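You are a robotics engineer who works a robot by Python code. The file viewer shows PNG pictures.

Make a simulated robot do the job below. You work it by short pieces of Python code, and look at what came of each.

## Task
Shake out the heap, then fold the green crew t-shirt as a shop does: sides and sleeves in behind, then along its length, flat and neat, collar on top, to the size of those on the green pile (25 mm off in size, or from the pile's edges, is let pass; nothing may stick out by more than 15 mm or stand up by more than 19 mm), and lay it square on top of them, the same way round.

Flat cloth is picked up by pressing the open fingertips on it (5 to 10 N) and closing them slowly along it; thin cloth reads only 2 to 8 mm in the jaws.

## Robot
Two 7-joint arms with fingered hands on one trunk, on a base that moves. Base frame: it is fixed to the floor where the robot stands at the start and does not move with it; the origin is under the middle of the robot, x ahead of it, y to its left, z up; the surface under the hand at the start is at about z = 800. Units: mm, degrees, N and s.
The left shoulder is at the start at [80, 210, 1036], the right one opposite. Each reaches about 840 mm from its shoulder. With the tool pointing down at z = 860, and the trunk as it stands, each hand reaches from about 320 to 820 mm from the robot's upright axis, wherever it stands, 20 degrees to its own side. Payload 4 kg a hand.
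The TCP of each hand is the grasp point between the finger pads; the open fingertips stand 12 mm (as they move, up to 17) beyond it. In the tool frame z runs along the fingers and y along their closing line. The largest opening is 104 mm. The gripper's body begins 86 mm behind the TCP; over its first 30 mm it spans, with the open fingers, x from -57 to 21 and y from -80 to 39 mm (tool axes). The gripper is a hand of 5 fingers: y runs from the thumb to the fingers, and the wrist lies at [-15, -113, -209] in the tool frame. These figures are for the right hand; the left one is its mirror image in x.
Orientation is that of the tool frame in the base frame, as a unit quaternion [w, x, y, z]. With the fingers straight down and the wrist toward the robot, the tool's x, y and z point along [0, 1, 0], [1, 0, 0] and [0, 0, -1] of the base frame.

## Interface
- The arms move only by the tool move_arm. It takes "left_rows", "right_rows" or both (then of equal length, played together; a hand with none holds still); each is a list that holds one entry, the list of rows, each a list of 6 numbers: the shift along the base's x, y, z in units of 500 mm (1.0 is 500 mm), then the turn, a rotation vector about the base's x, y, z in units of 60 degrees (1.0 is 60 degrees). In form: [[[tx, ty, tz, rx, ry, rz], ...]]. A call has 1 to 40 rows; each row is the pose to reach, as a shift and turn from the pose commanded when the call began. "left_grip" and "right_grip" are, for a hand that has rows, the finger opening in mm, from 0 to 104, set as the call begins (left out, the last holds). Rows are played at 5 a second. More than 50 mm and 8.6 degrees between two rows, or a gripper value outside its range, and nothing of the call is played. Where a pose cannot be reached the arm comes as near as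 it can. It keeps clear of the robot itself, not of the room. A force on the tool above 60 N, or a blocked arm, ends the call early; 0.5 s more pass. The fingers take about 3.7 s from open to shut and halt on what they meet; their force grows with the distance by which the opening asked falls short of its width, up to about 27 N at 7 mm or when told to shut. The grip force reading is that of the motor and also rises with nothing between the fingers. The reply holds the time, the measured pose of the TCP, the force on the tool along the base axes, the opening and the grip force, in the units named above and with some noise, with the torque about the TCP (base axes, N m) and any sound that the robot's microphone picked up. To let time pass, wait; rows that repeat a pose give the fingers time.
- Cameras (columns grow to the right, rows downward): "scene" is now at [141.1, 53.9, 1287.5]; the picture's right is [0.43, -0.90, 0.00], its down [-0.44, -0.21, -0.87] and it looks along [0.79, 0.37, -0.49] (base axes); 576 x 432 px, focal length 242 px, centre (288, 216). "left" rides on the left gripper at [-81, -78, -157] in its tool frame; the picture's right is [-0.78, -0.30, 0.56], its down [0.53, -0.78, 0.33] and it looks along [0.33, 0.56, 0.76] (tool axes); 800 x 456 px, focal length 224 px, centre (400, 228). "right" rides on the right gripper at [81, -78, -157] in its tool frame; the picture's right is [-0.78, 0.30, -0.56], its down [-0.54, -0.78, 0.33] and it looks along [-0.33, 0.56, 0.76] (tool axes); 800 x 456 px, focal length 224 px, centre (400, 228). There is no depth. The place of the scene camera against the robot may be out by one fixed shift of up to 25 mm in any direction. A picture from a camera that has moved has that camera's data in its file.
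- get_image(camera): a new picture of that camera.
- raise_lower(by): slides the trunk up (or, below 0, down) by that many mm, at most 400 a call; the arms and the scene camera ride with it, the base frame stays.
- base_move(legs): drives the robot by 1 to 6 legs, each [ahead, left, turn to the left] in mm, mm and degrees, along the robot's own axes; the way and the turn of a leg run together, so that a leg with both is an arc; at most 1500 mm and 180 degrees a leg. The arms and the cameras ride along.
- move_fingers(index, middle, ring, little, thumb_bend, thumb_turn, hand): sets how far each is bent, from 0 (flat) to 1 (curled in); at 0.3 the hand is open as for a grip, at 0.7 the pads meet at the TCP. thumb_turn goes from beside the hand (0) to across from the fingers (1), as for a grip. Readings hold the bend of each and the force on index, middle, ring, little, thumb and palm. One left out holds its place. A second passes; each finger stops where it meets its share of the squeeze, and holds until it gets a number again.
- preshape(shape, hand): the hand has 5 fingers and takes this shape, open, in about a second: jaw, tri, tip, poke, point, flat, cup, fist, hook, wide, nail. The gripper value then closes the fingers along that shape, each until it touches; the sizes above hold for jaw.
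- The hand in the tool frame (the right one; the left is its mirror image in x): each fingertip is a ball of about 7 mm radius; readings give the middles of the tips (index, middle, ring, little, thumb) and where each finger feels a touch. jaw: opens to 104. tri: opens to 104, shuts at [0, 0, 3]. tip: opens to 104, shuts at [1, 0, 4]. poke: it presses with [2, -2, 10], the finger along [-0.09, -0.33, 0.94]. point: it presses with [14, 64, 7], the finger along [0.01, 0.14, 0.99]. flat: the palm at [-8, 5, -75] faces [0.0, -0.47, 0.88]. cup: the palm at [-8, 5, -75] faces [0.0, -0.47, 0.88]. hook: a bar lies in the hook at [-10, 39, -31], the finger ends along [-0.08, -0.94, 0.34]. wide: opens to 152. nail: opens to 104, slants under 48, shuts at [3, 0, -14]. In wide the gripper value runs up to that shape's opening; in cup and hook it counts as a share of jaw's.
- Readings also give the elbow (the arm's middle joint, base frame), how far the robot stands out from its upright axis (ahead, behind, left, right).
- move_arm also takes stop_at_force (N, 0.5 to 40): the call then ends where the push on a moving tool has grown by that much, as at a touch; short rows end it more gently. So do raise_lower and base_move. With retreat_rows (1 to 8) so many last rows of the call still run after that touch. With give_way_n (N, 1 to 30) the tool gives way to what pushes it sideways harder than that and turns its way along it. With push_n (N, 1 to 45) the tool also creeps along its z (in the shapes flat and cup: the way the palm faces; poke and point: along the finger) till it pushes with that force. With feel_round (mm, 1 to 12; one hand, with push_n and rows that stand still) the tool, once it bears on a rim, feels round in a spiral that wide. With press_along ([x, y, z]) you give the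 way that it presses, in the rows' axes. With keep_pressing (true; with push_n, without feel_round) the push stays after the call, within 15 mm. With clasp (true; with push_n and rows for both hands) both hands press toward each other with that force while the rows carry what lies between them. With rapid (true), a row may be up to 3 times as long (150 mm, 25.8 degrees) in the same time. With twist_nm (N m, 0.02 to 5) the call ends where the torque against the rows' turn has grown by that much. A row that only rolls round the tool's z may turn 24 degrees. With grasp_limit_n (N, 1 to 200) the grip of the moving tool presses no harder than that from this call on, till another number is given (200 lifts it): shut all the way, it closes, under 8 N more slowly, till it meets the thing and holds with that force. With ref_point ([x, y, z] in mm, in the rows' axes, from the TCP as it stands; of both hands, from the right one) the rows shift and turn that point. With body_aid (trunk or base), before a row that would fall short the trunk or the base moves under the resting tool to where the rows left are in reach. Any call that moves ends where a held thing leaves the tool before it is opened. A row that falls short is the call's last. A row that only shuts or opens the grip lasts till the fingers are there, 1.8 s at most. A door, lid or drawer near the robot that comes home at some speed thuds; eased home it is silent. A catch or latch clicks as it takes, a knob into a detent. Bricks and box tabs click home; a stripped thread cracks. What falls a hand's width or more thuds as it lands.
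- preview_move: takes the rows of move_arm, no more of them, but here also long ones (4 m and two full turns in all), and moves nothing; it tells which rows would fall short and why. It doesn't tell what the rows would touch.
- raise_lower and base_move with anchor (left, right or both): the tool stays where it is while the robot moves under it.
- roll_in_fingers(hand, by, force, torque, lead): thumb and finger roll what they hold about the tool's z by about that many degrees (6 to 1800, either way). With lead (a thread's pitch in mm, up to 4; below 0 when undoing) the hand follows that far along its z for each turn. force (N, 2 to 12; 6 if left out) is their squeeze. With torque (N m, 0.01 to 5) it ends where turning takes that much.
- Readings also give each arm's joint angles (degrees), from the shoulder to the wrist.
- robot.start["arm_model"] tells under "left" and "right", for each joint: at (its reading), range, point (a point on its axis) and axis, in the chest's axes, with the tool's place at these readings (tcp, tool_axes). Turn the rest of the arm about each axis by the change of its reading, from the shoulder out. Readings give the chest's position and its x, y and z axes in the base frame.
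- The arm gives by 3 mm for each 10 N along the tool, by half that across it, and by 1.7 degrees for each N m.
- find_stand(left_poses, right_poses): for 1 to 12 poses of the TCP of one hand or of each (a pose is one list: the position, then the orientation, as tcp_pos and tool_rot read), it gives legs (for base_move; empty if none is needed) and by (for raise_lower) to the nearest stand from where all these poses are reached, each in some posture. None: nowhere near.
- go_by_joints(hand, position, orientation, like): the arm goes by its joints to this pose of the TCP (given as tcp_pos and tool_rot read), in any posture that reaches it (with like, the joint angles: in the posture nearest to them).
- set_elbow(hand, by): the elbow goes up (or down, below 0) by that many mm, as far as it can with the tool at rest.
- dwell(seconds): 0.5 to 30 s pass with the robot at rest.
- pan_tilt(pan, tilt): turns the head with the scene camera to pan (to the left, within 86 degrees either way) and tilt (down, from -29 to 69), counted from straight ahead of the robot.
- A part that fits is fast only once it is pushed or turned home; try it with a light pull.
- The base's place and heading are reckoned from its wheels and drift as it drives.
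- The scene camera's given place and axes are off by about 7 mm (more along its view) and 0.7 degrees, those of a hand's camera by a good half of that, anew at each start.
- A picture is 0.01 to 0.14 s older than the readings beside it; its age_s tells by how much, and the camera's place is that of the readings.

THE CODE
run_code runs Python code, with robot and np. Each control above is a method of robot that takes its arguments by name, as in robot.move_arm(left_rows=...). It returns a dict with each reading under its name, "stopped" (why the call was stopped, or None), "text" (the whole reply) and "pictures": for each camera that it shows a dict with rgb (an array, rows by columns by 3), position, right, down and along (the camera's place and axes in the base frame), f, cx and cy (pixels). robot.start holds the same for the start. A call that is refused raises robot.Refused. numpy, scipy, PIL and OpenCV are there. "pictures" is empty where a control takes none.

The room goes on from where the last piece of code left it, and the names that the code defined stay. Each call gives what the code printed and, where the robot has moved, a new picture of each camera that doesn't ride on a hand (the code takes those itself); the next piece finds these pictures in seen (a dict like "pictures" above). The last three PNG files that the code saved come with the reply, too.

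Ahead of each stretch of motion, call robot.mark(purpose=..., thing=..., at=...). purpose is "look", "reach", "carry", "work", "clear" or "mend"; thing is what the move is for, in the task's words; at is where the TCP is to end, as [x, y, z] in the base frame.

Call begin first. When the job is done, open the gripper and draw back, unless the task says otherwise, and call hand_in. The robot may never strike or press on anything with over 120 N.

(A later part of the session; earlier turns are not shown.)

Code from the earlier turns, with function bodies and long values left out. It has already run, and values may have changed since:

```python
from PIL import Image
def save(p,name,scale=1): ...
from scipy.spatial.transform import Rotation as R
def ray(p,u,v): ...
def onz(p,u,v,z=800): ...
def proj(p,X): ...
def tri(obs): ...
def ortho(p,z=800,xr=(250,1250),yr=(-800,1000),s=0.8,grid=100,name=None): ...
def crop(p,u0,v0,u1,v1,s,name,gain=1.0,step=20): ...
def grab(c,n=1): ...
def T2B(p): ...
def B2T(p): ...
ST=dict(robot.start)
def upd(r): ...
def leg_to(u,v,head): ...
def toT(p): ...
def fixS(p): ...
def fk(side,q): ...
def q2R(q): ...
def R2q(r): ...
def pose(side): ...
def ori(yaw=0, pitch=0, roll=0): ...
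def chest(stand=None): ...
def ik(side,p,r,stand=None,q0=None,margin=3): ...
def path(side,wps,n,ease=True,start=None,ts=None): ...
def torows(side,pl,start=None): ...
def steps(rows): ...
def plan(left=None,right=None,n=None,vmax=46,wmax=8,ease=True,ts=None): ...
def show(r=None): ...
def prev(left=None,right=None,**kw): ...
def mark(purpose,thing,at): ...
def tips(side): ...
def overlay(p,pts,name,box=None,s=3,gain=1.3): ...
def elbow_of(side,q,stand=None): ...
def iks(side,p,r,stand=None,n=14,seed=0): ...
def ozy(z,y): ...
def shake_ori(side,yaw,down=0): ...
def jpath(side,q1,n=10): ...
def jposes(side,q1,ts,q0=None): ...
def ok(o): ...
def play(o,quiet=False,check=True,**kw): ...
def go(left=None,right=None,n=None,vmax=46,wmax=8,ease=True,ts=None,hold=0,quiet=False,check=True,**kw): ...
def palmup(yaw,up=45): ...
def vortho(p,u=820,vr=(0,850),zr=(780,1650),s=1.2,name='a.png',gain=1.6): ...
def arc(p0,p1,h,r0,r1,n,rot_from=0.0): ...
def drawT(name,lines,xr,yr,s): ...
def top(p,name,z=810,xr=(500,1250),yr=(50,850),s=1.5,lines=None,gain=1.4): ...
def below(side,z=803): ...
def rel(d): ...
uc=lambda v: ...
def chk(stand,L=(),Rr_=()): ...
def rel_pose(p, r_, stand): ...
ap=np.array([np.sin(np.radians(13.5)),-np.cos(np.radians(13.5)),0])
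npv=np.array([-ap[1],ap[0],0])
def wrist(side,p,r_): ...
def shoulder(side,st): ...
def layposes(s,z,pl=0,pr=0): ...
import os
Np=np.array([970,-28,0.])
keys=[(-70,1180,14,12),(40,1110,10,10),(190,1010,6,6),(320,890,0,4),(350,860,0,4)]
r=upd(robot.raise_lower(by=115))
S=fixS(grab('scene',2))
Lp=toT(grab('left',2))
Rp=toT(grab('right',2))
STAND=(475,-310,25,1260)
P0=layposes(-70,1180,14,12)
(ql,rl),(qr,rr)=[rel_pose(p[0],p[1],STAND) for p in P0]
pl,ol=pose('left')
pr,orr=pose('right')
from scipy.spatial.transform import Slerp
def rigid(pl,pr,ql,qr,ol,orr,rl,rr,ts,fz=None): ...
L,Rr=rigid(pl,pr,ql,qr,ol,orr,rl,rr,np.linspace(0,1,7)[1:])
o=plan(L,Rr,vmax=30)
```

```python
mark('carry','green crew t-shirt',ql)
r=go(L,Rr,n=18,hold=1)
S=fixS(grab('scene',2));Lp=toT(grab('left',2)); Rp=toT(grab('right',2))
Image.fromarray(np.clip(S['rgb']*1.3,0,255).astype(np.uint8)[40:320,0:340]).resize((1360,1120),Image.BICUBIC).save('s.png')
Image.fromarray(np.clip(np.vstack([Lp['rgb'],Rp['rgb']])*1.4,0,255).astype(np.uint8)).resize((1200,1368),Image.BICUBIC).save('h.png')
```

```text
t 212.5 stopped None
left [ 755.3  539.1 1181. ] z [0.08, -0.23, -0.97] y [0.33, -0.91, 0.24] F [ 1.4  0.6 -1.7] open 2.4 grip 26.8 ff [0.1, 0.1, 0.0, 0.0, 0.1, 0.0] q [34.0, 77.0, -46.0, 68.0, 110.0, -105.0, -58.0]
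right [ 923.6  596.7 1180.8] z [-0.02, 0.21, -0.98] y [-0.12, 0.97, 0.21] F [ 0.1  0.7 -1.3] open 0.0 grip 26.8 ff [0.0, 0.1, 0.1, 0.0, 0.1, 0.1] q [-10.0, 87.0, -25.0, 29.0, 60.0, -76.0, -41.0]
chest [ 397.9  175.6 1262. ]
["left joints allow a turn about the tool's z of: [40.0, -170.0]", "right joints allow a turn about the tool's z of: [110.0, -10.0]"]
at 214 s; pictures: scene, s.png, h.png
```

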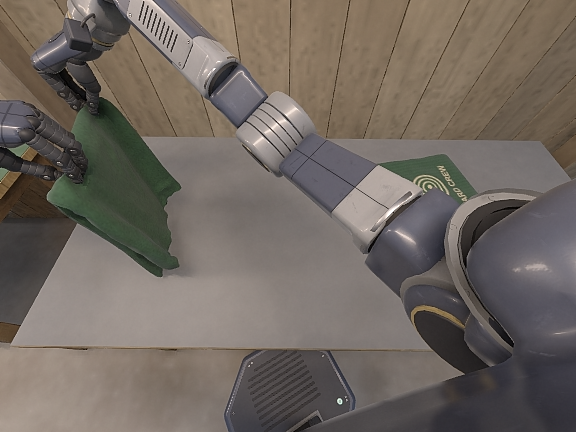

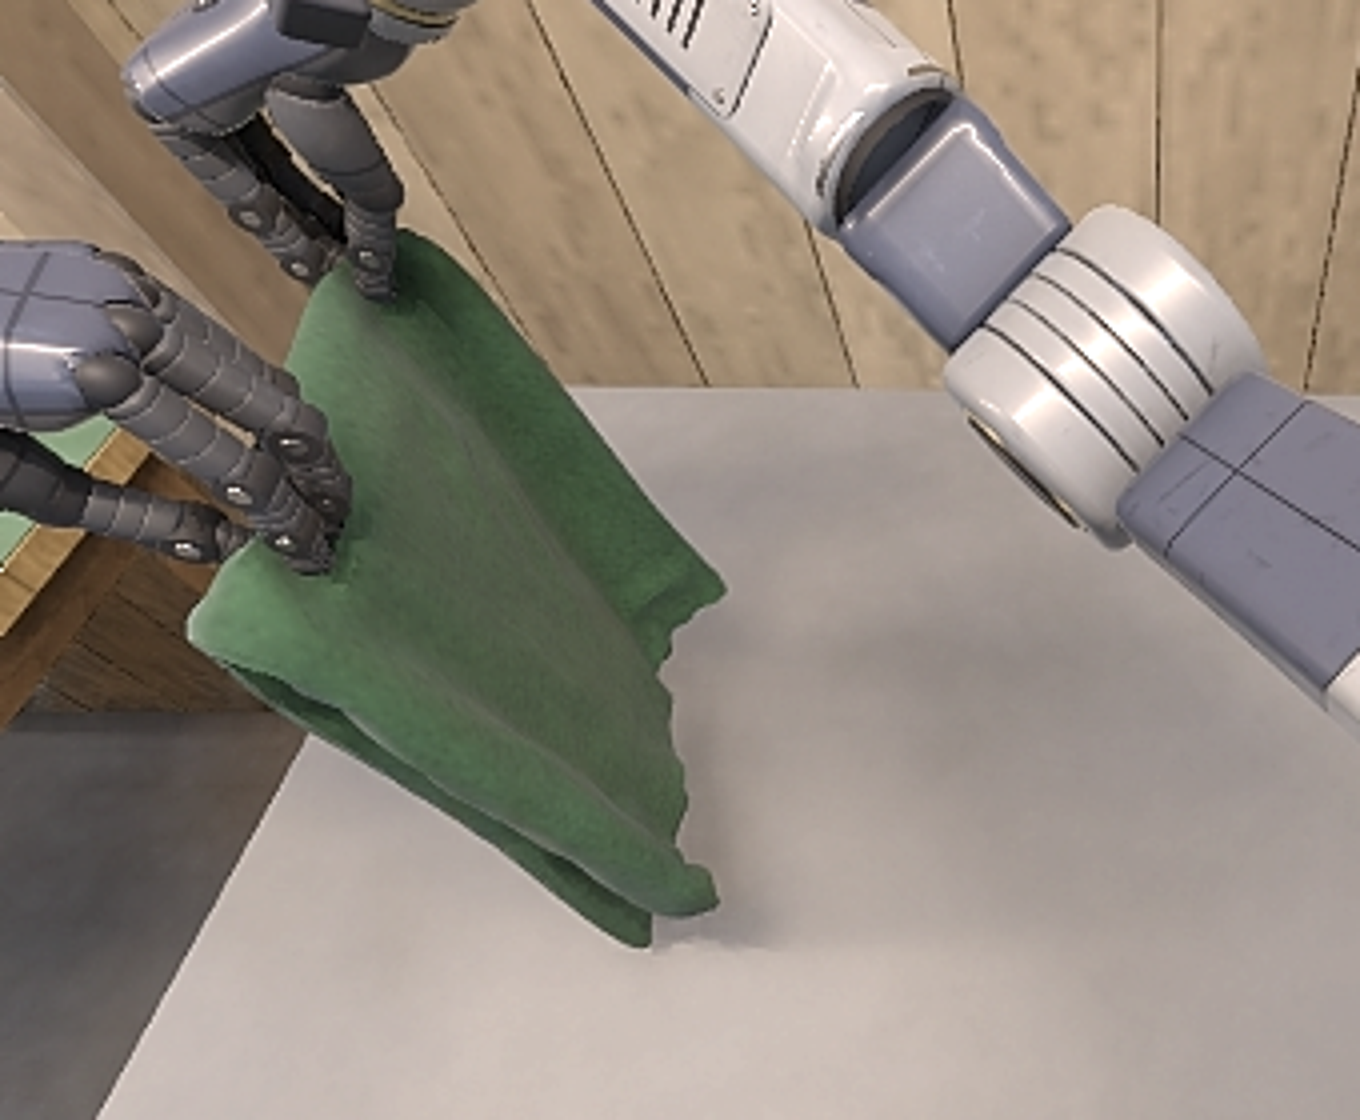

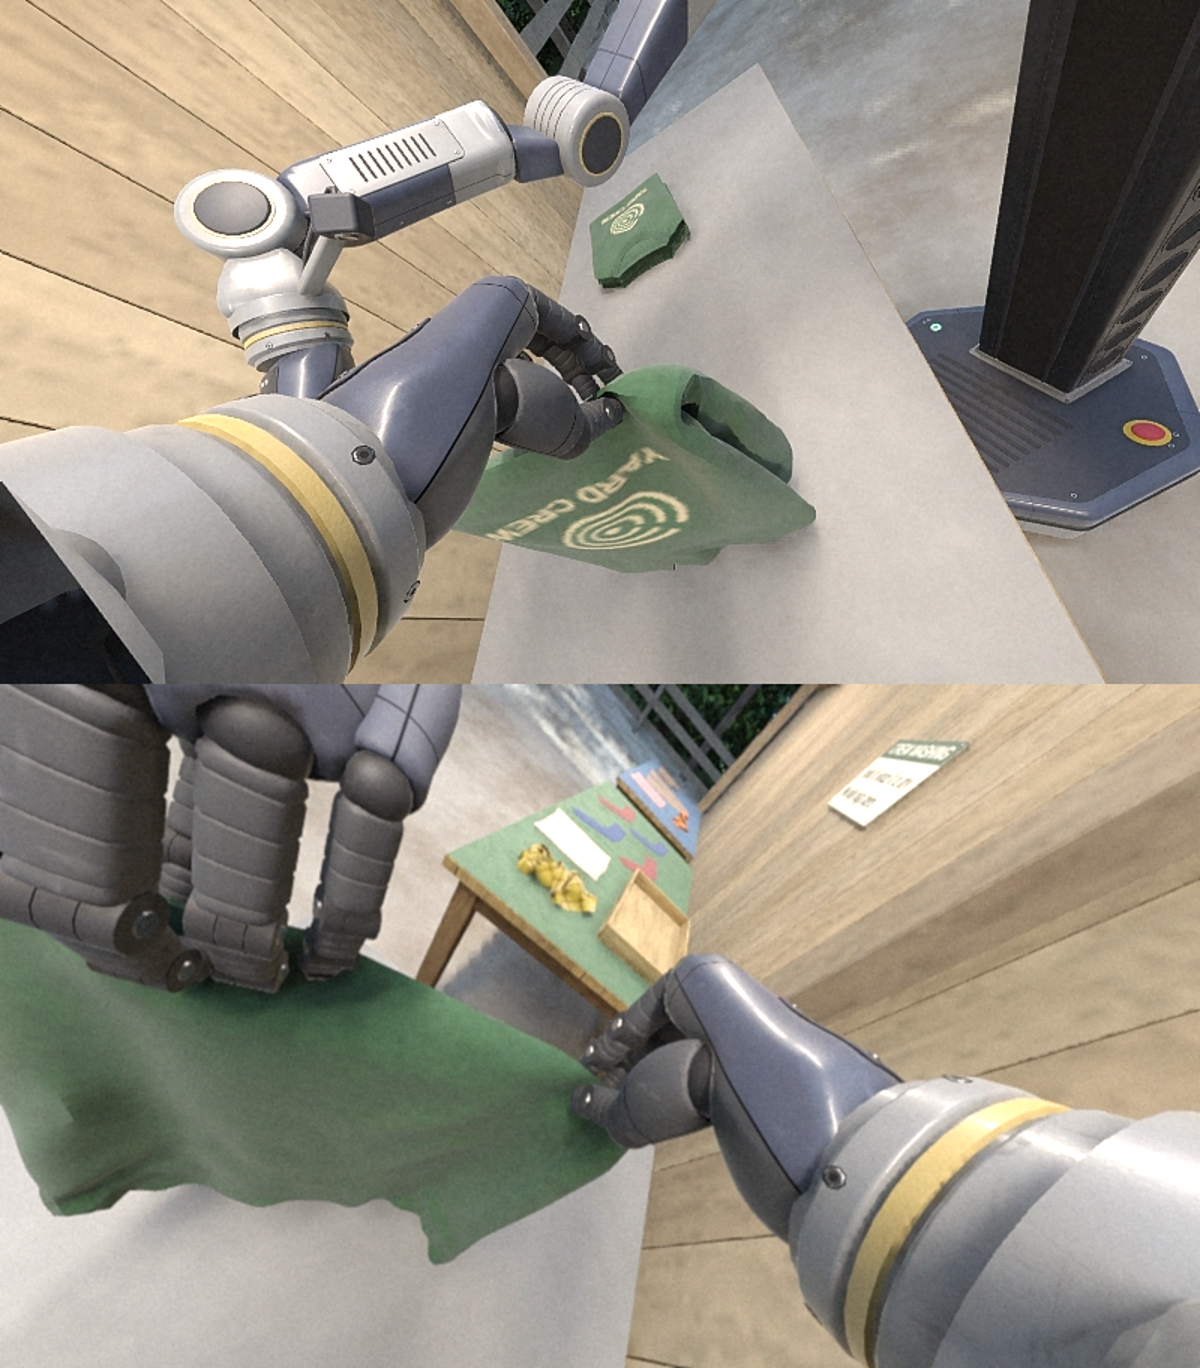

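```python
S=fixS(grab('scene',5));Lp=toT(grab('left',5)); Rp=toT(grab('right',4))
crop(S,40,90,200,290,6,'s.png',1.5,10)
crop(Lp,290,225,560,400,5,'h.png',1.5,10)
crop(Rp,0,150,440,400,3,'o.png',1.6,20)
```

```text
at 214 s; pictures: s.png, h.png, o.png
```

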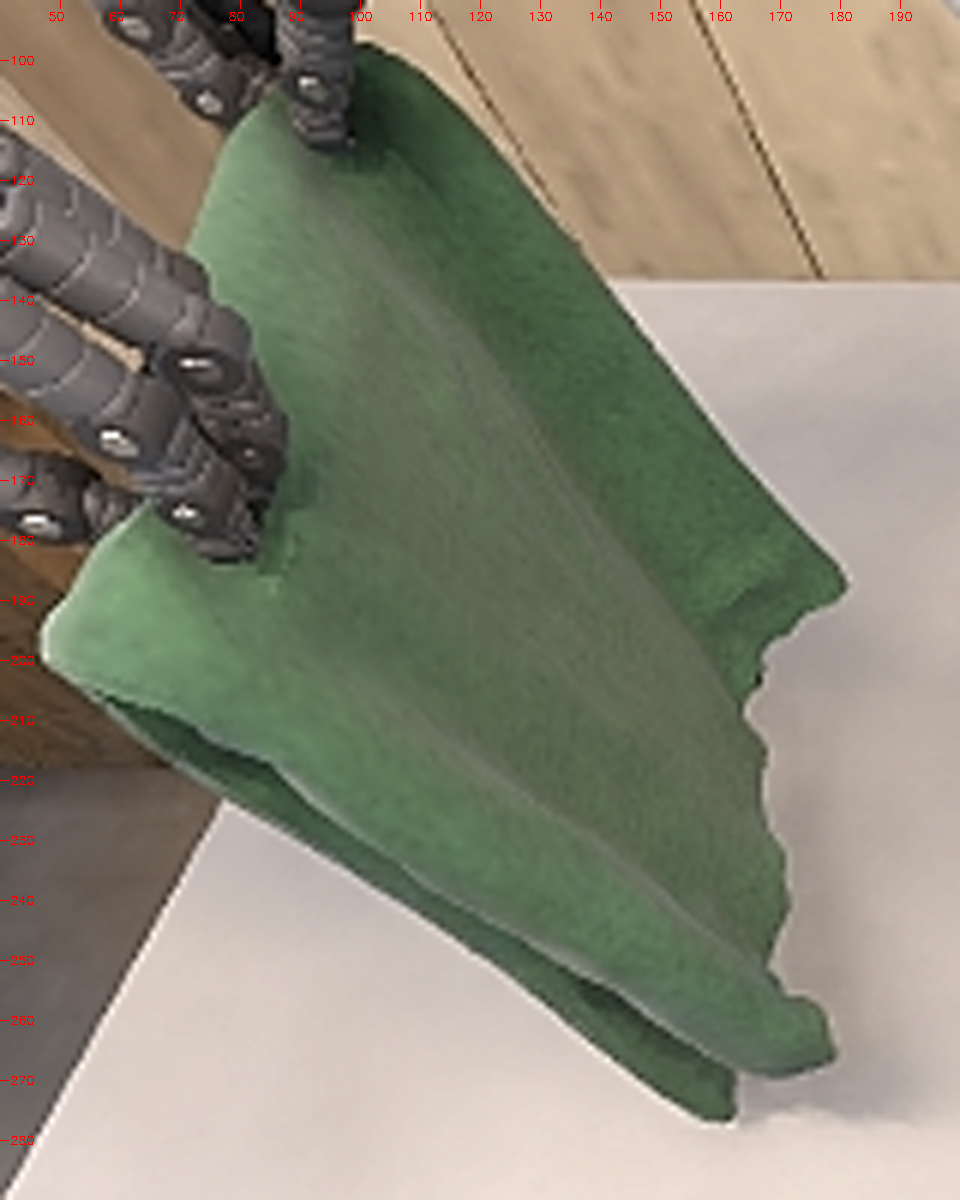

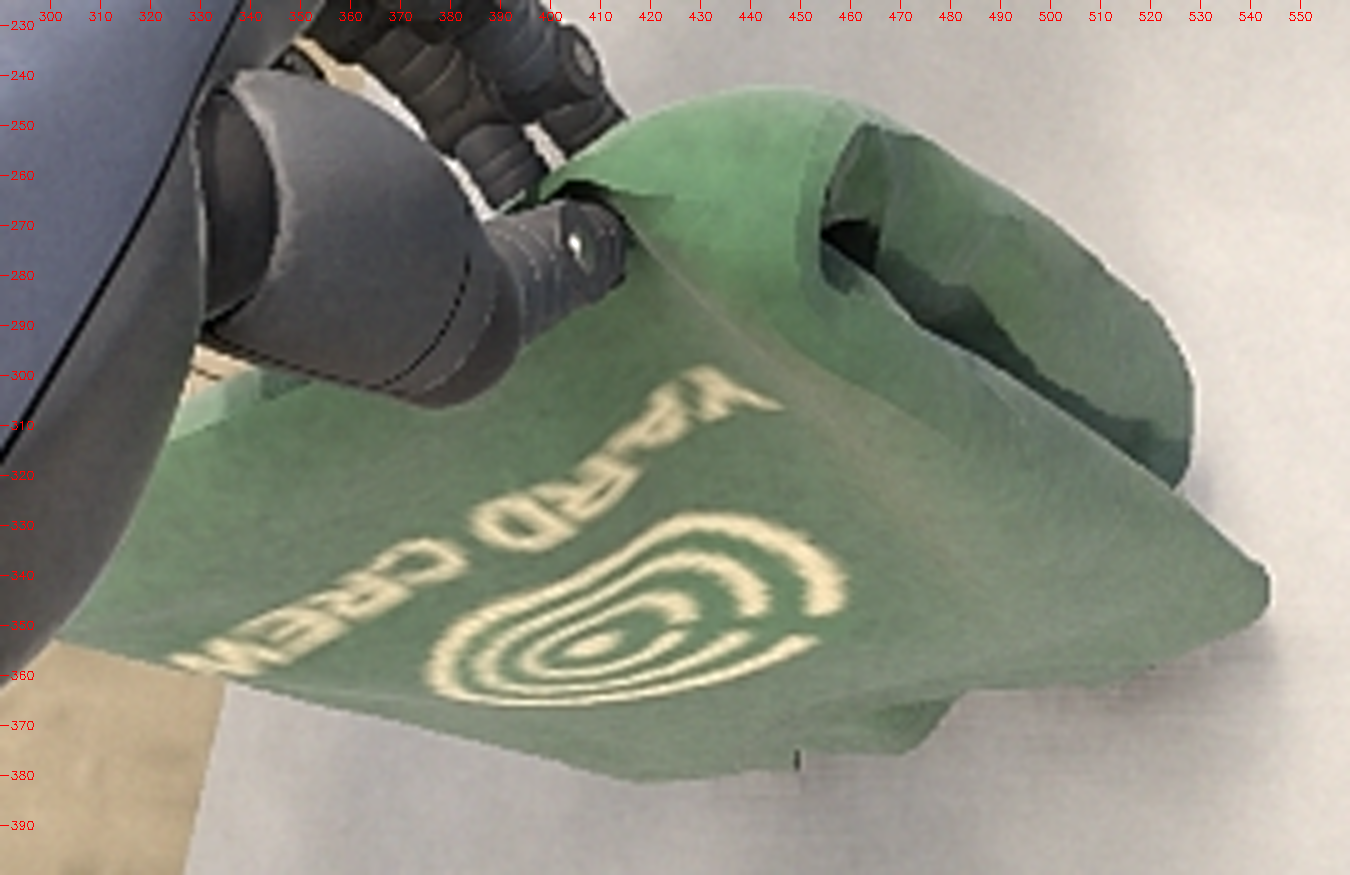

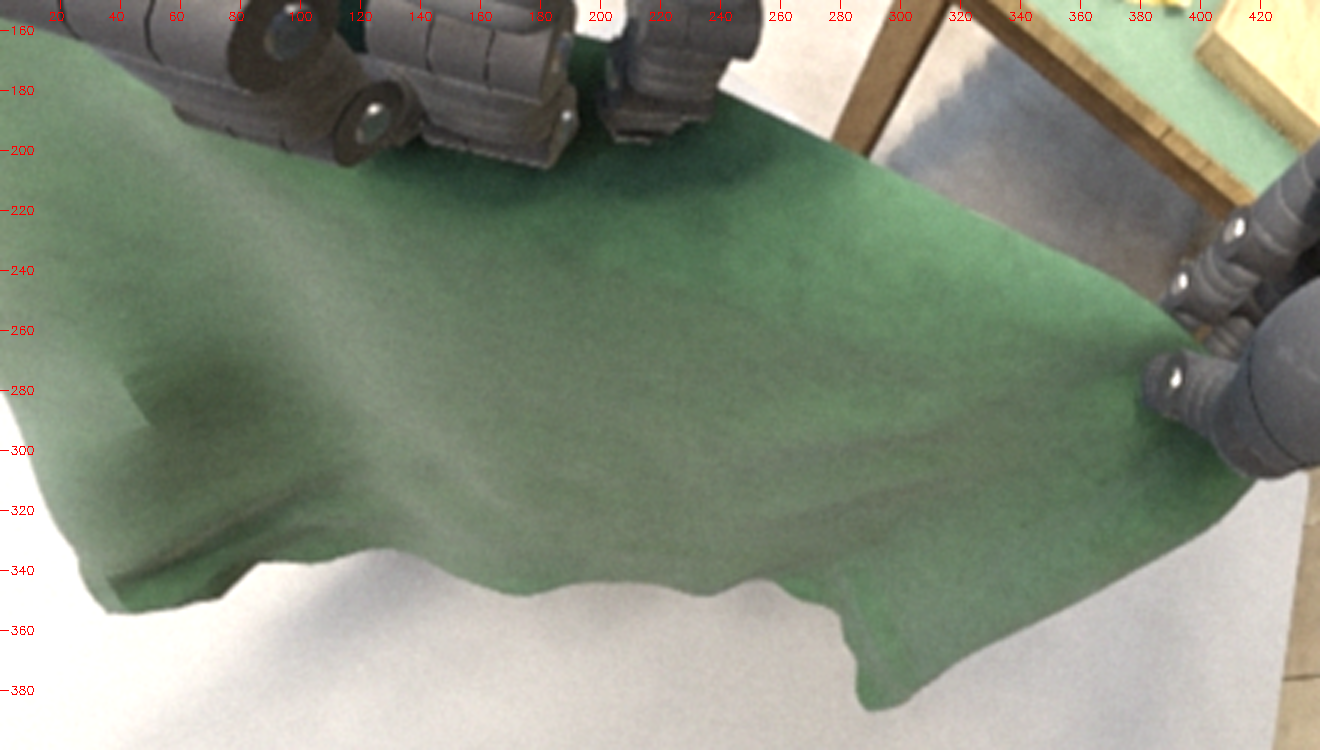

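```python
print('shoulder near',tri([(S,160.5,276.5),(Lp,544,343)]))
print('hem near',tri([(S,178,267),(Rp,38,353)]))
print('hem far',tri([(S,181,188),(Rp,291,386)]))
print('fold near corner',tri([(S,47,198),(Lp,457,253)]))
print('logo',[ (Lp['position']+t*(Lp['along']+Lp['right']*(410-400)/224+Lp['down']*(354-228)/224)).round() for t in(220,250,280,310)])
```

```text
shoulder near (array([712.9, 534.3, 848.3]), [0.46438732871215777, 0.4643873287123864])
hem near (array([720.1, 468.9, 905.4]), [0.250509829692624, 0.2505098296926216])
hem far (array([962.9, 533.7, 896.8]), [2.26795984824808, 2.267959848247924])
fold near corner (array([ 707.1,  538.9, 1189.4]), [6.476903571319734, 6.476903571319972])
logo [array([ 790.,  593., 1112.]), array([ 810.,  589., 1084.]), array([ 831.,  586., 1057.]), array([ 851.,  582., 1029.])]
at 214 s; pictures: none, as the robot has not moved
```

```python
def after(stand):
    c,Rc=chest();h0=np.arctan2(Rc[1,0],Rc[0,0]);Rd=R.from_euler('z',np.radians(stand[2])-h0)
    out=[]
    for s_ in('left','right'):
        p,ro=pose(s_);out.append(Rd.apply(p-[c[0],c[1],0])+[stand[0]+2,stand[1],0])
    m=(out[0]+out[1])/2-Np;d=out[1]-out[0]
    return round(m@ap),round(m@npv),round(np.degrees(np.arctan2(d[1],d[0]))-13.5,1)
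keys=[(-40,1112,10,10),(70,1100,10,10),(200,1000,6,6),(350,860,0,4)]
for st in[(480,-255,25,1262),(480,-240,22,1262),(480,-215,20,1262),(480,-255,25,1220)]:
    print(st,after(st))
    P=[layposes(*k) for k in keys]
    chk(st,[p[0] for p in P],[p[1] for p in P])
print(ST['robot x, y, heading'],[k for k in ST.keys()])
print(ST.get('stands out'))
```

```text
(480, -255, 25, 1262) (-121, 17, np.float64(-0.0))
   left [ 874.1   -9.9 1112. ] err 0.0 [18.0, 58.0, -30.0, 82.0, 83.0, -110.0, -52.0] elbow [ 637.4  140.2 1088.6]
   left [ 899.8 -116.8 1100. ] err 0.0 [6.0, 57.0, -34.0, 84.0, 77.0, -99.0, -43.0] elbow [ 666.6   99.8 1084.5]
   left [ 930.1 -243.3 1000. ] err 0.0 [-11.0, 52.0, -43.0, 73.0, 65.0, -81.0, -43.0] elbow [ 682.5   36.8 1067.9]
   left [ 965.2 -389.1  860. ] err 0.0 [-43.0, 61.0, -42.0, 25.0, 66.0, -55.0, -54.0] elbow [ 712.2  -97.8 1104.5]
   right [1047.2   31.7 1112. ] err 0.0 [-1.0, 69.0, -22.0, 52.0, 56.0, -83.0, -40.0] elbow [ 892.7 -302.1 1139.7]
   right [1072.9  -75.3 1100. ] err 0.0 [12.0, 63.0, -19.0, 63.0, 59.0, -93.0, -46.0] elbow [ 895. -362. 1108.]
   right [1103.2 -201.7 1000. ] err 0.0 [26.0, 52.0, -20.0, 63.0, 58.0, -96.0, -63.0] elbow [ 867.9 -424.1 1063.6]
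   right [1138.2 -347.6  860. ] err 0.0 [38.0, 51.0, -20.0, 37.0, 56.0, -90.0, -95.0] elbow [ 857.1 -472.1 1059.7]
(480, -240, 22, 1262) (-107, 32, np.float64(-3.0))
   left [ 874.1   -9.9 1112. ] err 0.0 [20.0, 56.0, -29.0, 87.0, 83.0, -110.0, -48.0] elbow [ 646.5  149.1 1079.9]
   left [ 899.8 -116.8 1100. ] err 0.0 [8.0, 55.0, -34.0, 87.0, 76.0, -99.0, -40.0] elbow [ 676.5  108.7 1077.8]
   left [ 930.1 -243.3 1000. ] err 0.0 [-9.0, 51.0, -43.0, 75.0, 64.0, -80.0, -40.0] elbow [ 691.6   46.2 1063.1]
   left [ 965.2 -389.1  860. ] err 0.0 [-41.0, 60.0, -43.0, 27.0, 65.0, -54.0, -50.0] elbow [ 720.1  -87.  1100.8]
   right [1047.2   31.7 1112. ] err 0.0 [-3.0, 70.0, -22.0, 51.0, 56.0, -84.0, -42.0] elbow [ 886.9 -298.7 1142.2]
   right [1072.9  -75.3 1100. ] err 0.0 [10.0, 64.0, -19.0, 61.0, 60.0, -93.0, -47.0] elbow [ 889.3 -358.3 1111.7]
   right [1103.2 -201.7 1000. ] err 0.0 [24.0, 54.0, -20.0, 60.0, 58.0, -96.0, -65.0] elbow [ 863.8 -419.8 1068.9]
   right [1138.2 -347.6  860. ] err 0.0 [35.0, 54.0, -20.0, 32.0, 57.0, -89.0, -97.0] elbow [ 857.3 -466.7 1070. ]
(480, -215, 20, 1262) (-112, 45, np.float64(-5.0))
   left [ 874.1   -9.9 1112. ] err 0.0 [19.0, 53.0, -28.0, 91.0, 81.0, -110.0, -45.0] elbow [ 657.8  159.3 1070.5]
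   left [ 899.8 -116.8 1100. ] err 0.0 [6.0, 54.0, -33.0, 90.0, 73.0, -99.0, -37.0] elbow [ 687.4  118.1 1071.3]
   left [ 930.1 -243.3 1000. ] err 0.0 [-11.0, 50.0, -42.0, 76.0, 61.0, -80.0, -37.0] elbow [ 700.6   55.8 1060. ]
   left [ 965.2 -389.1  860. ] err 0.0 [-43.0, 62.0, -40.0, 23.0, 63.0, -52.0, -50.0] elbow [ 724.8  -82.3 1106.3]
   right [1047.2   31.7 1112. ] err 0.0 [-2.0, 69.0, -22.0, 53.0, 58.0, -85.0, -42.0] elbow [ 884.  -291.7 1137.7]
   right [1072.9  -75.3 1100. ] err 0.0 [10.0, 63.0, -19.0, 62.0, 61.0, -94.0, -49.0] elbow [ 884.8 -350.1 1110.8]
   right [1103.2 -201.7 1000. ] err 0.0 [24.0, 54.0, -20.0, 59.0, 59.0, -97.0, -67.0] elbow [ 859.4 -409.8 1071.7]
   right [1138.2 -347.6  860. ] err 0.0 [35.0, 57.0, -21.0, 27.0, 58.0, -89.0, -100.0] elbow [ 858.4 -454.4 1081.1]
(480, -255, 25, 1220) (-121, 17, np.float64(-0.0))
   left [ 874.1   -9.9 1112. ] err 0.0 [16.0, 64.0, -27.0, 81.0, 86.0, -112.0, -47.0] elbow [ 654.9  145.3 1072.1]
   left [ 899.8 -116.8 1100. ] err 0.0 [4.0, 63.0, -32.0, 83.0, 80.0, -102.0, -39.0] elbow [ 684.8  102.6 1068. ]
   left [ 930.1 -243.3 1000. ] err 0.0 [-11.0, 57.0, -41.0, 74.0, 67.0, -84.0, -39.0] elbow [ 697.8   38.5 1045.3]
   left [ 965.2 -389.1  860. ] err 0.0 [-40.0, 62.0, -44.0, 32.0, 65.0, -60.0, -47.0] elbow [ 718.9  -85.8 1068.9]
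   right [1047.2   31.7 1112. ] err 0.0 [-1.0, 75.0, -21.0, 51.0, 56.0, -87.0, -38.0] elbow [ 900.1 -294.1 1123.3]
   right [1072.9  -75.3 1100. ] err 0.0 [11.0, 68.0, -18.0, 62.0, 59.0, -96.0, -43.0] elbow [ 906.7 -354.3 1090.5]
   right [1103.2 -201.7 1000. ] err 0.0 [25.0, 56.0, -18.0, 64.0, 59.0, -100.0, -59.0] elbow [ 881.6 -420.8 1038.3]
   right [1138.2 -347.6  860. ] err 0.0 [39.0, 52.0, -19.0, 43.0, 56.0, -95.0, -90.0] elbow [ 859.6 -474.8 1021.3]
[353.9, 244.7, 41.8] ['stopped', 'text', 't', 'left_tcp_pos', 'left_tool_rot', 'left_wrist_force', 'left_ft_torque', 'left_opening', 'left_grip_force', 'left_shape', 'left_bend', 'left_finger forces', 'left_fingertips', 'left_joint angles', 'left_elbow', 'right_tcp_pos', 'right_tool_rot', 'right_wrist_force', 'right_ft_torque', 'right_opening', 'right_grip_force', 'right_shape', 'right_bend', 'right_finger forces', 'right_fingertips', 'right_joint angles', 'right_elbow', 'trunk travel left (down, up)', 'robot x, y, heading', 'stands out', 'chest position', 'chest axes', 'head pan, tilt', 'pictures', 'arm_model', "right joints allow a turn about the tool's z of", 'left_mean force', 'right_mean force', "left joints allow a turn about the tool's z of", 'left hand out of reach, approached as far as the arm can', 'left_touch', 'taken']
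[730.0, 270.0, 460.0, 280.0]
at 214 s; pictures: none, as the robot has not moved
```

```python
STAND=(476,-262,25,1262)
mark('carry','green crew t-shirt',Np+ap*(-115)-npv*75+[0,0,1181])
r=upd(robot.base_move(legs=[leg_to(*STAND[:3])]));show(r)
S=fixS(grab('scene',4));Lp=toT(grab('left',4)); Rp=toT(grab('right',2))
Image.fromarray(np.clip(S['rgb']*1.3,0,255).astype(np.uint8)).resize((1152,864),Image.BICUBIC).save('s.png')
Image.fromarray(np.clip(np.vstack([Lp['rgb'],Rp['rgb']])*1.3,0,255).astype(np.uint8)).resize((1200,1368),Image.BICUBIC).save('h.png')
top(S,'o.png',z=845,xr=(780,1280),yr=(-480,120),s=2)
```

```text
t 216.8 stopped None
left [ 867.7   72.1 1181.1] z [0.06, -0.24, -0.97] y [0.24, -0.94, 0.24] F [ 2.3  1.4 -0.7] open 2.4 grip 26.9 ff [0.1, 0.0, 0.0, 0.0, 0.1, 0.0] q [34.0, 77.0, -46.0, 68.0, 110.0, -105.0, -58.0]
right [1040.3  113.9 1181. ] z [-0.01, 0.21, -0.98] y [-0.03, 0.98, 0.21] F [ 0.3  1.1 -0.4] open 0.0 grip 27.0 ff [0.0, 0.1, 0.0, 0.1, 0.0, 0.1] q [-10.0, 87.0, -25.0, 29.0, 60.0, -76.0, -41.0]
chest [ 479.2 -258.1 1262. ]
at 219 s; pictures: scene, s.png, h.png, o.png
```

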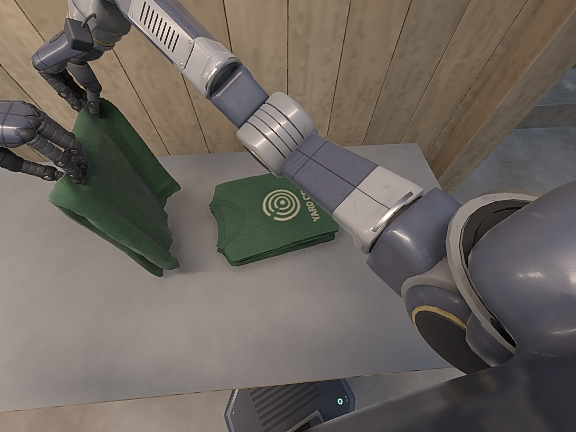

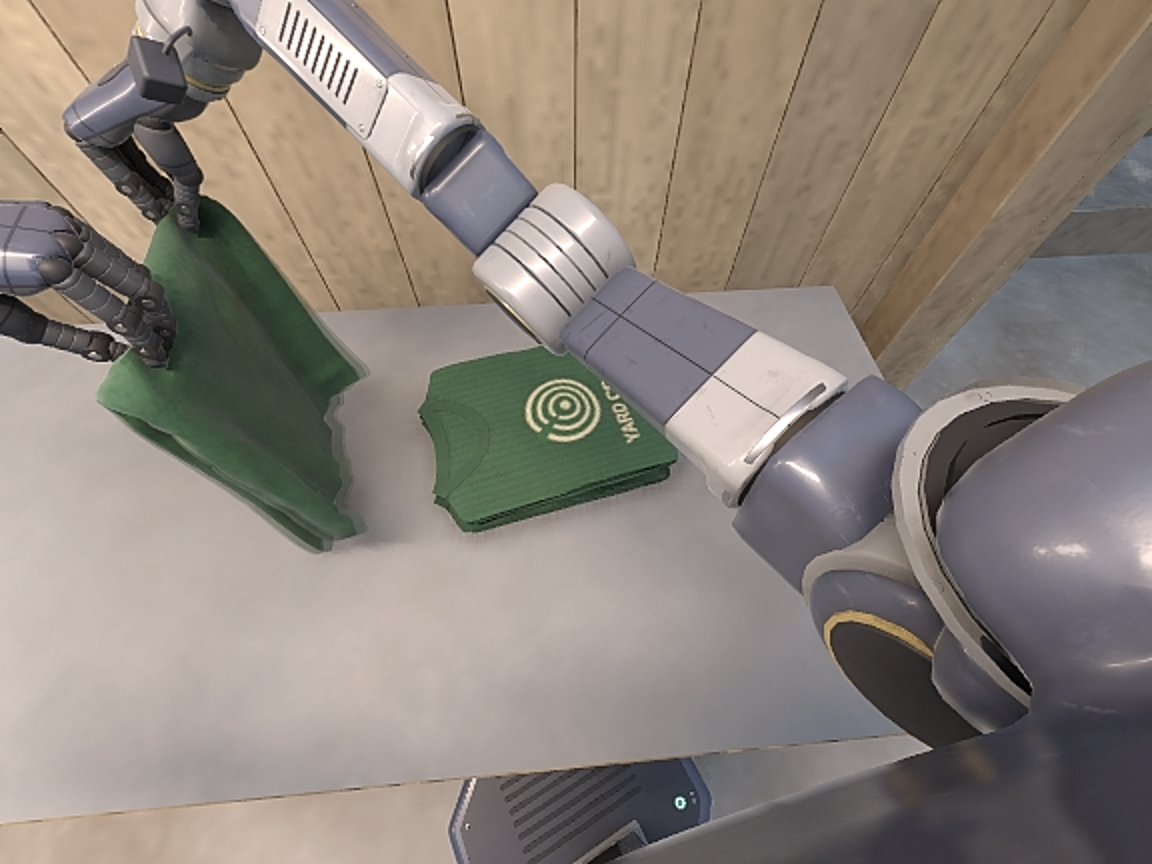

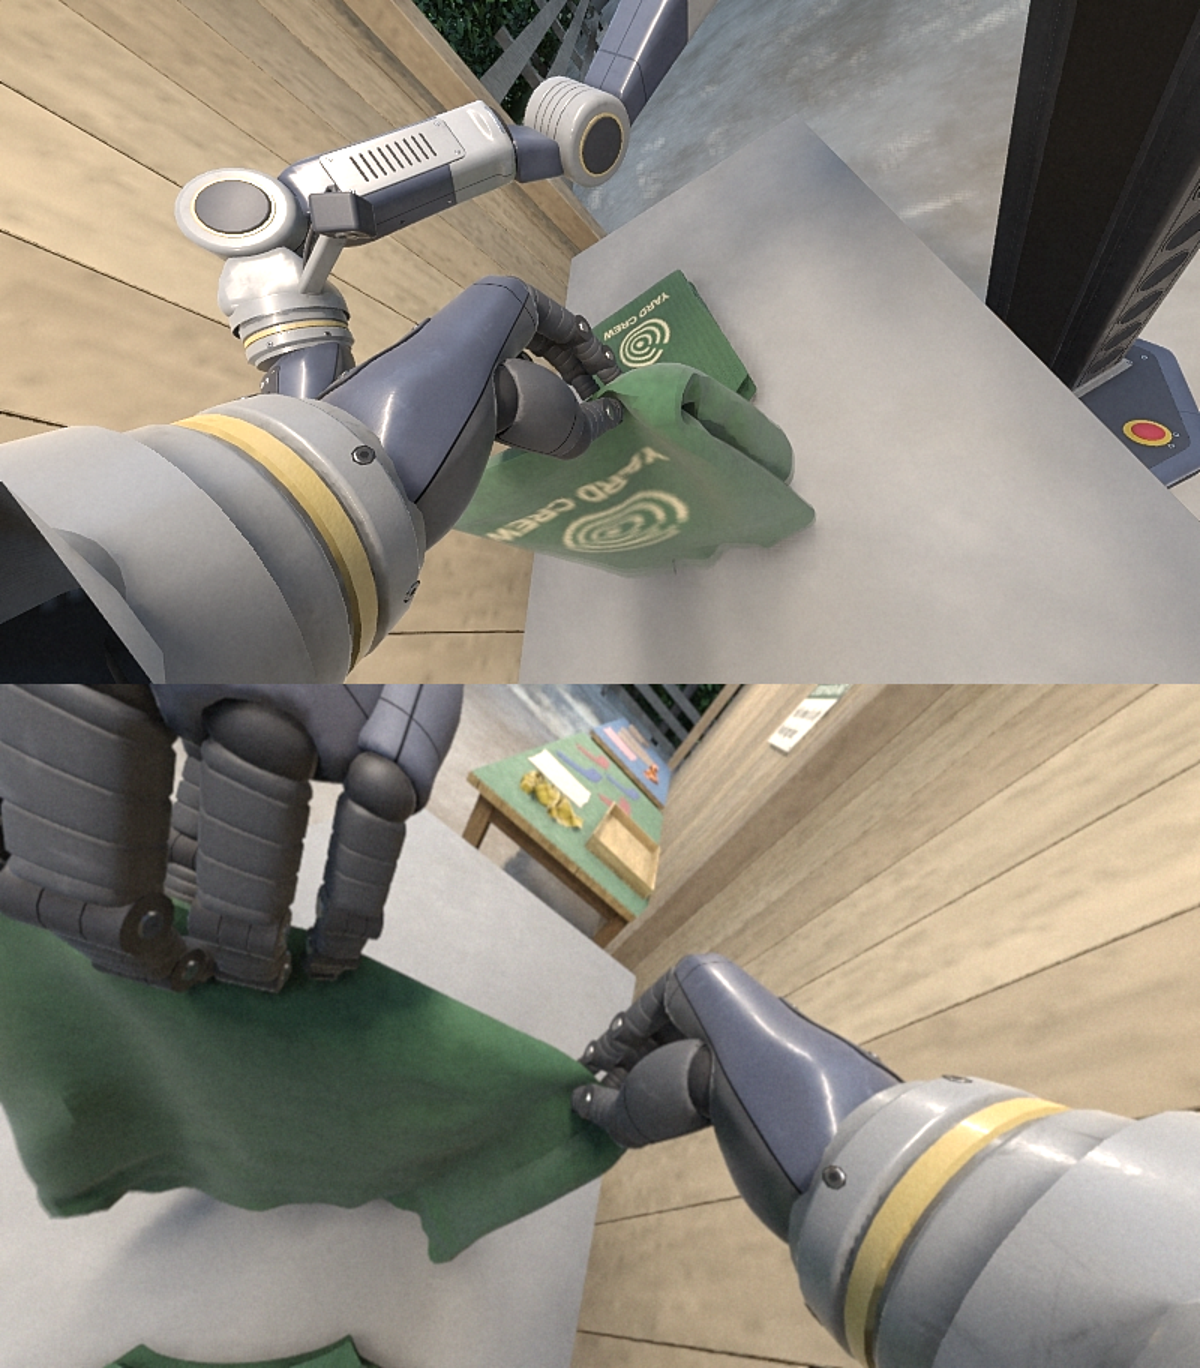

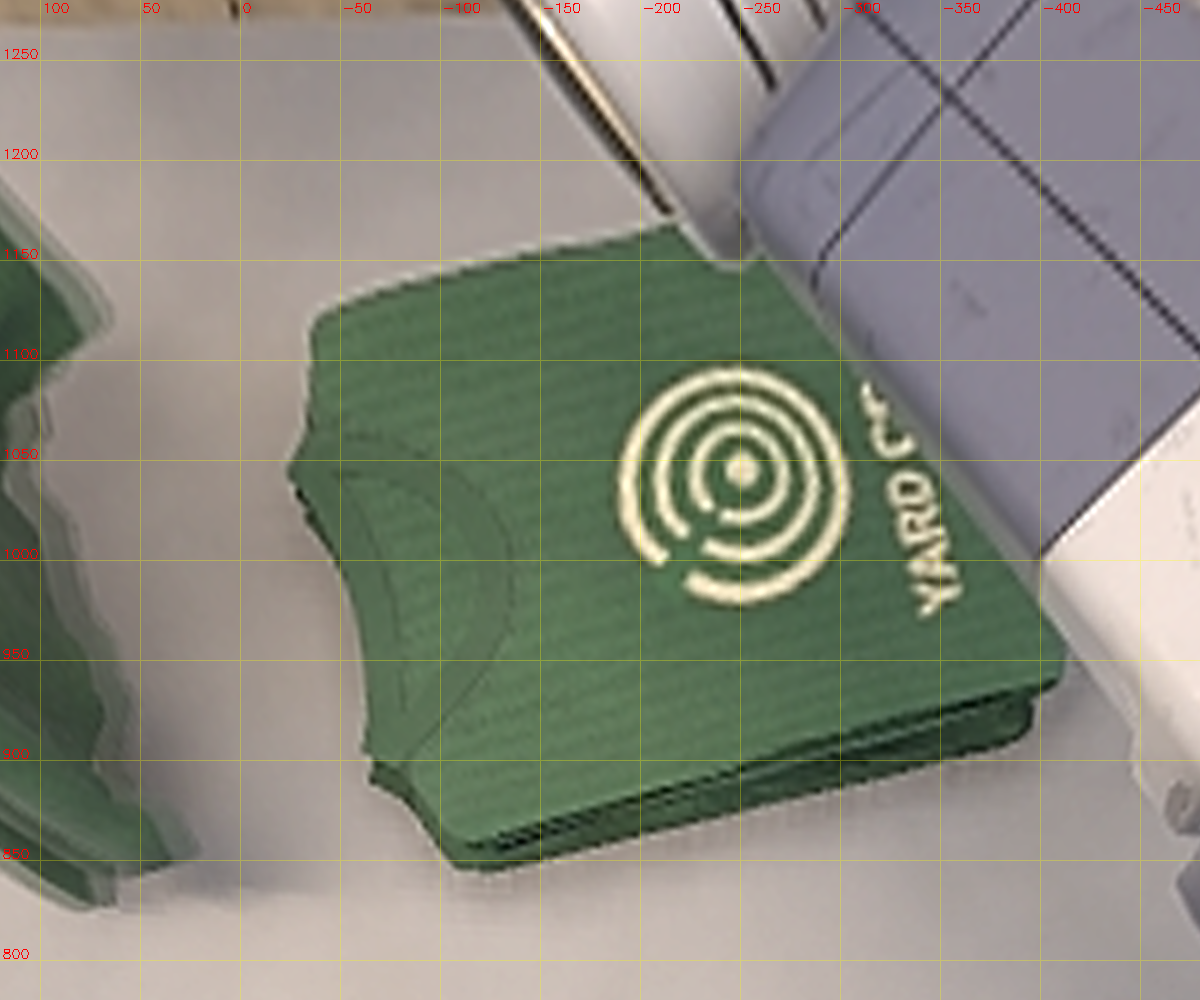

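```python
S=fixS(grab('scene',5));Lp=toT(grab('left',5)); Rp=toT(grab('right',3))
SP0,LP0,RP0=S,Lp,Rp
crop(S,200,165,350,275,8,'s.png',1.4,10)
crop(Lp,385,170,520,280,8,'h.png',1.4,10)
top(Lp,'o.png',z=845,xr=(780,1280),yr=(-480,120),s=2)
```

```text
at 219 s; pictures: s.png, h.png, o.png
```

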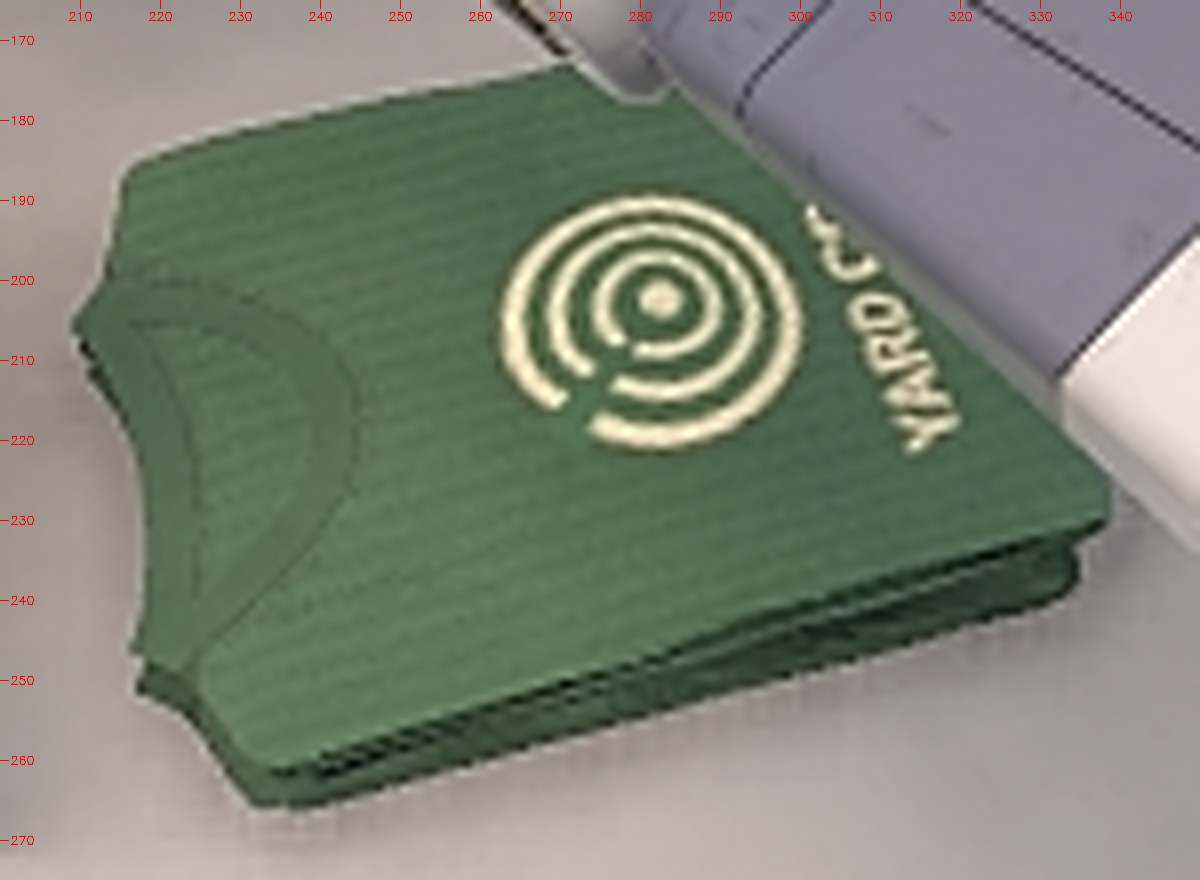

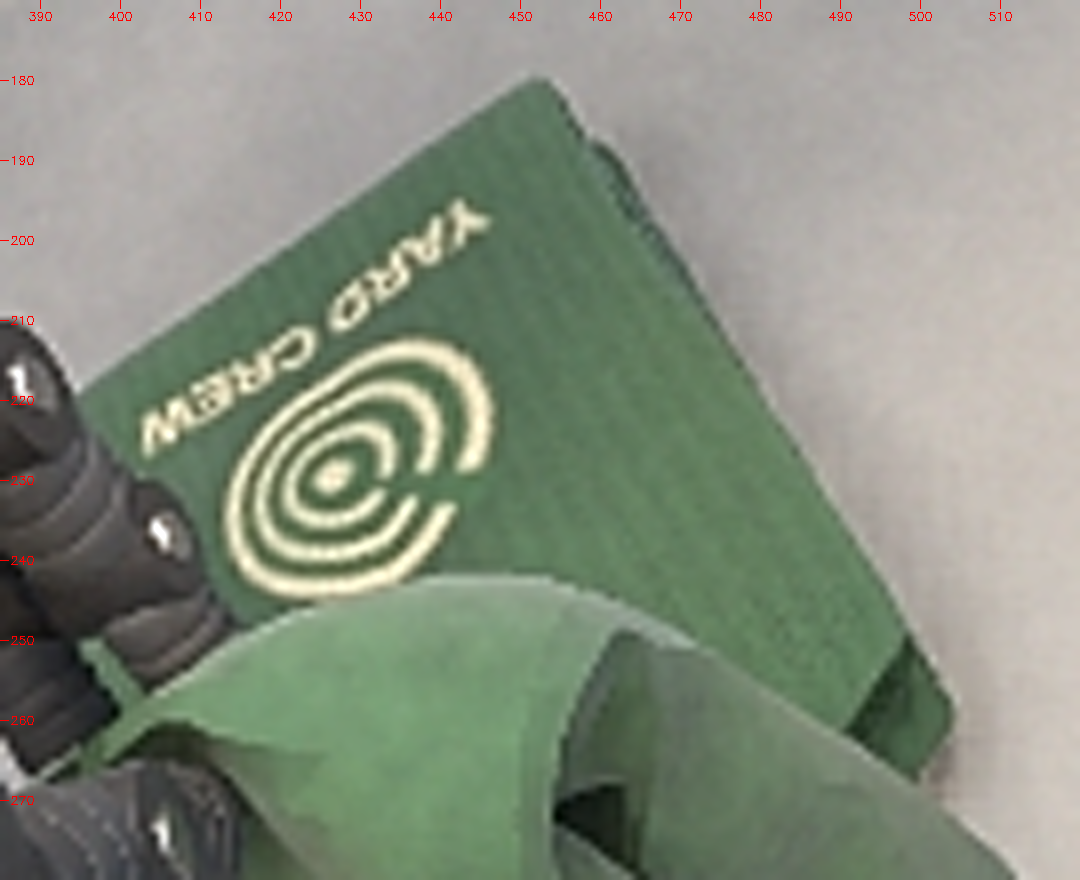

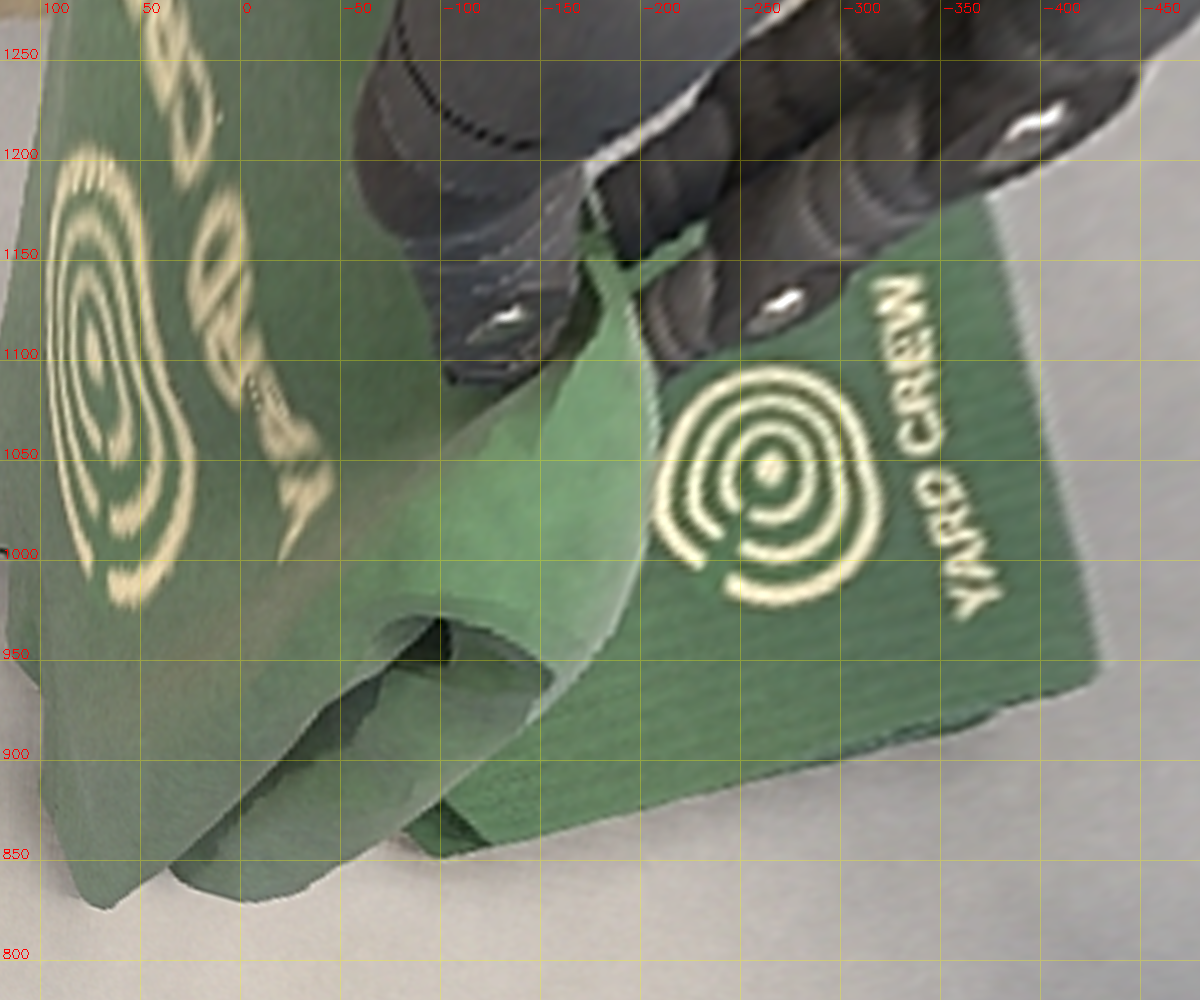

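```python
h=0.5
F={'dot':((282.6,202.3),(426.5,229.5)),'Yfoot':((319.5,218),(442,195.5)),'foldcorner':((339,230),(453,179.3)),'shoulder':((232.5,261),(498.5,249.3)),'ringend':((274,218.6),(443.7,228.5))}
for k,(a,b) in F.items():
    print(k,tri([(S,a[0]-h,a[1]-h),(Lp,b[0]-h,b[1]-h)]))
for z in(845,855):
    print(z)
    pts={k:onz(S,u-h,v-h,z) for k,(u,v) in dict(nn=(216.5,246.3),nf=(208.7,206),sn=(232.5,261),sf=(215.8,185.8),fn=(339,230),far=(271,173),dot=(282.6,202.3)).items()}
    pts['fnL']=onz(Lp,453-h,179.3-h,z);pts['ffL']=onz(Lp,395-h,218.7-h,z);pts['snL']=onz(Lp,498.5-h,249.3-h,z)
    for k,p in pts.items(): print('  ',k,p,round((p-Np)@ap),round((p-Np)@npv))
print(S['position'],Lp['position'])
```

```text
dot (array([1035. , -249.3,  864.9]), [0.9673639152205749, 0.9673639152202361])
Yfoot (array([ 972.9, -353.9,  868.4]), [1.3817186010413953, 1.381718601041326])
foldcorner (array([ 931.7, -404.4,  866.3]), [0.861626885479643, 0.8616268854794232])
shoulder (array([ 852.6, -112.8,  868. ]), [0.9074920548824043, 0.9074920548824154])
ringend (array([ 975.6, -222.7,  871. ]), [1.544883297363627, 1.5448832973633675])
845
   nn [906.5 -59.8 845. ] 16 -69
   nf [1044.4  -21.   845. ] 11 74
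   sn [ 860.9 -107.6  845. ] 52 -125
   sf [1123.5  -34.2  845. ] 42 148
   fn [ 942.1 -409.8  845. ] 365 -116
   far [1170.5 -214.4  845. ] 228 151
   dot [1047.9 -249.4  845. ] 233 24
   fnL [ 940.8 -432.1  845. ] 386 -123
   ffL [1183.4 -378.4  845. ] 390 126
   snL [ 858.3 -127.4  845. ] 71 -132
855
   nn [901.8 -62.8 855. ] 18 -74
   nf [1037.5  -24.6  855. ] 12 66
   sn [ 856.9 -109.8  855. ] 53 -129
   sf [1115.2  -37.6  855. ] 43 139
   fn [ 936.8 -407.2  855. ] 361 -121
   far [1161.5 -214.9  855. ] 226 143
   dot [1040.9 -249.3  855. ] 232 17
   fnL [ 937.  -419.4  855. ] 373 -124
   ffL [1174.3 -366.8  855. ] 377 120
   snL [ 856.2 -121.2  855. ] 64 -132
[ 611.9 -245.4 1465.2] [ 760.4  162.2 1313.6]
at 219 s; pictures: none, as the robot has not moved
```

```python
a=crop(S,395,125,445,175,10,None,1.4,10);b=crop(Lp,360,150,410,200,10,None,1.4,10)
Image.fromarray(np.hstack([a,b])).save('s.png')
print('bottom shoulder',tri([(S,231.5-h,265.5-h),(Lp,504-h,259.5-h)]))
print('bottom fold',tri([(S,334.5-h,239-h),(Lp,460.5-h,188-h)]))
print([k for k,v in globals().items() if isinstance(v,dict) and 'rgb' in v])
top(S,'a.png',z=802,xr=(480,1380),yr=(-950,250),s=0.6);top(Lp,'b.png',z=802,xr=(480,1380),yr=(-950,250),s=0.6)
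Image.fromarray(np.vstack([np.array(Image.open(n)) for n in('a.png','b.png')])).save('o.png');os.remove('a.png');os.remove('b.png')
crop(Rp,40,400,280,456,5,'h.png',1.5,10)
```

```text
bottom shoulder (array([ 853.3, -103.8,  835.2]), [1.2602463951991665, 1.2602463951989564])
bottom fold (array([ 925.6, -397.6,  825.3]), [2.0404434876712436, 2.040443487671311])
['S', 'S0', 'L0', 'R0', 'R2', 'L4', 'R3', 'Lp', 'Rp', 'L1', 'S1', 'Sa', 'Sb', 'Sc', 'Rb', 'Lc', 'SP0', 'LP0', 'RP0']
at 219 s; pictures: s.png, o.png, h.png
```

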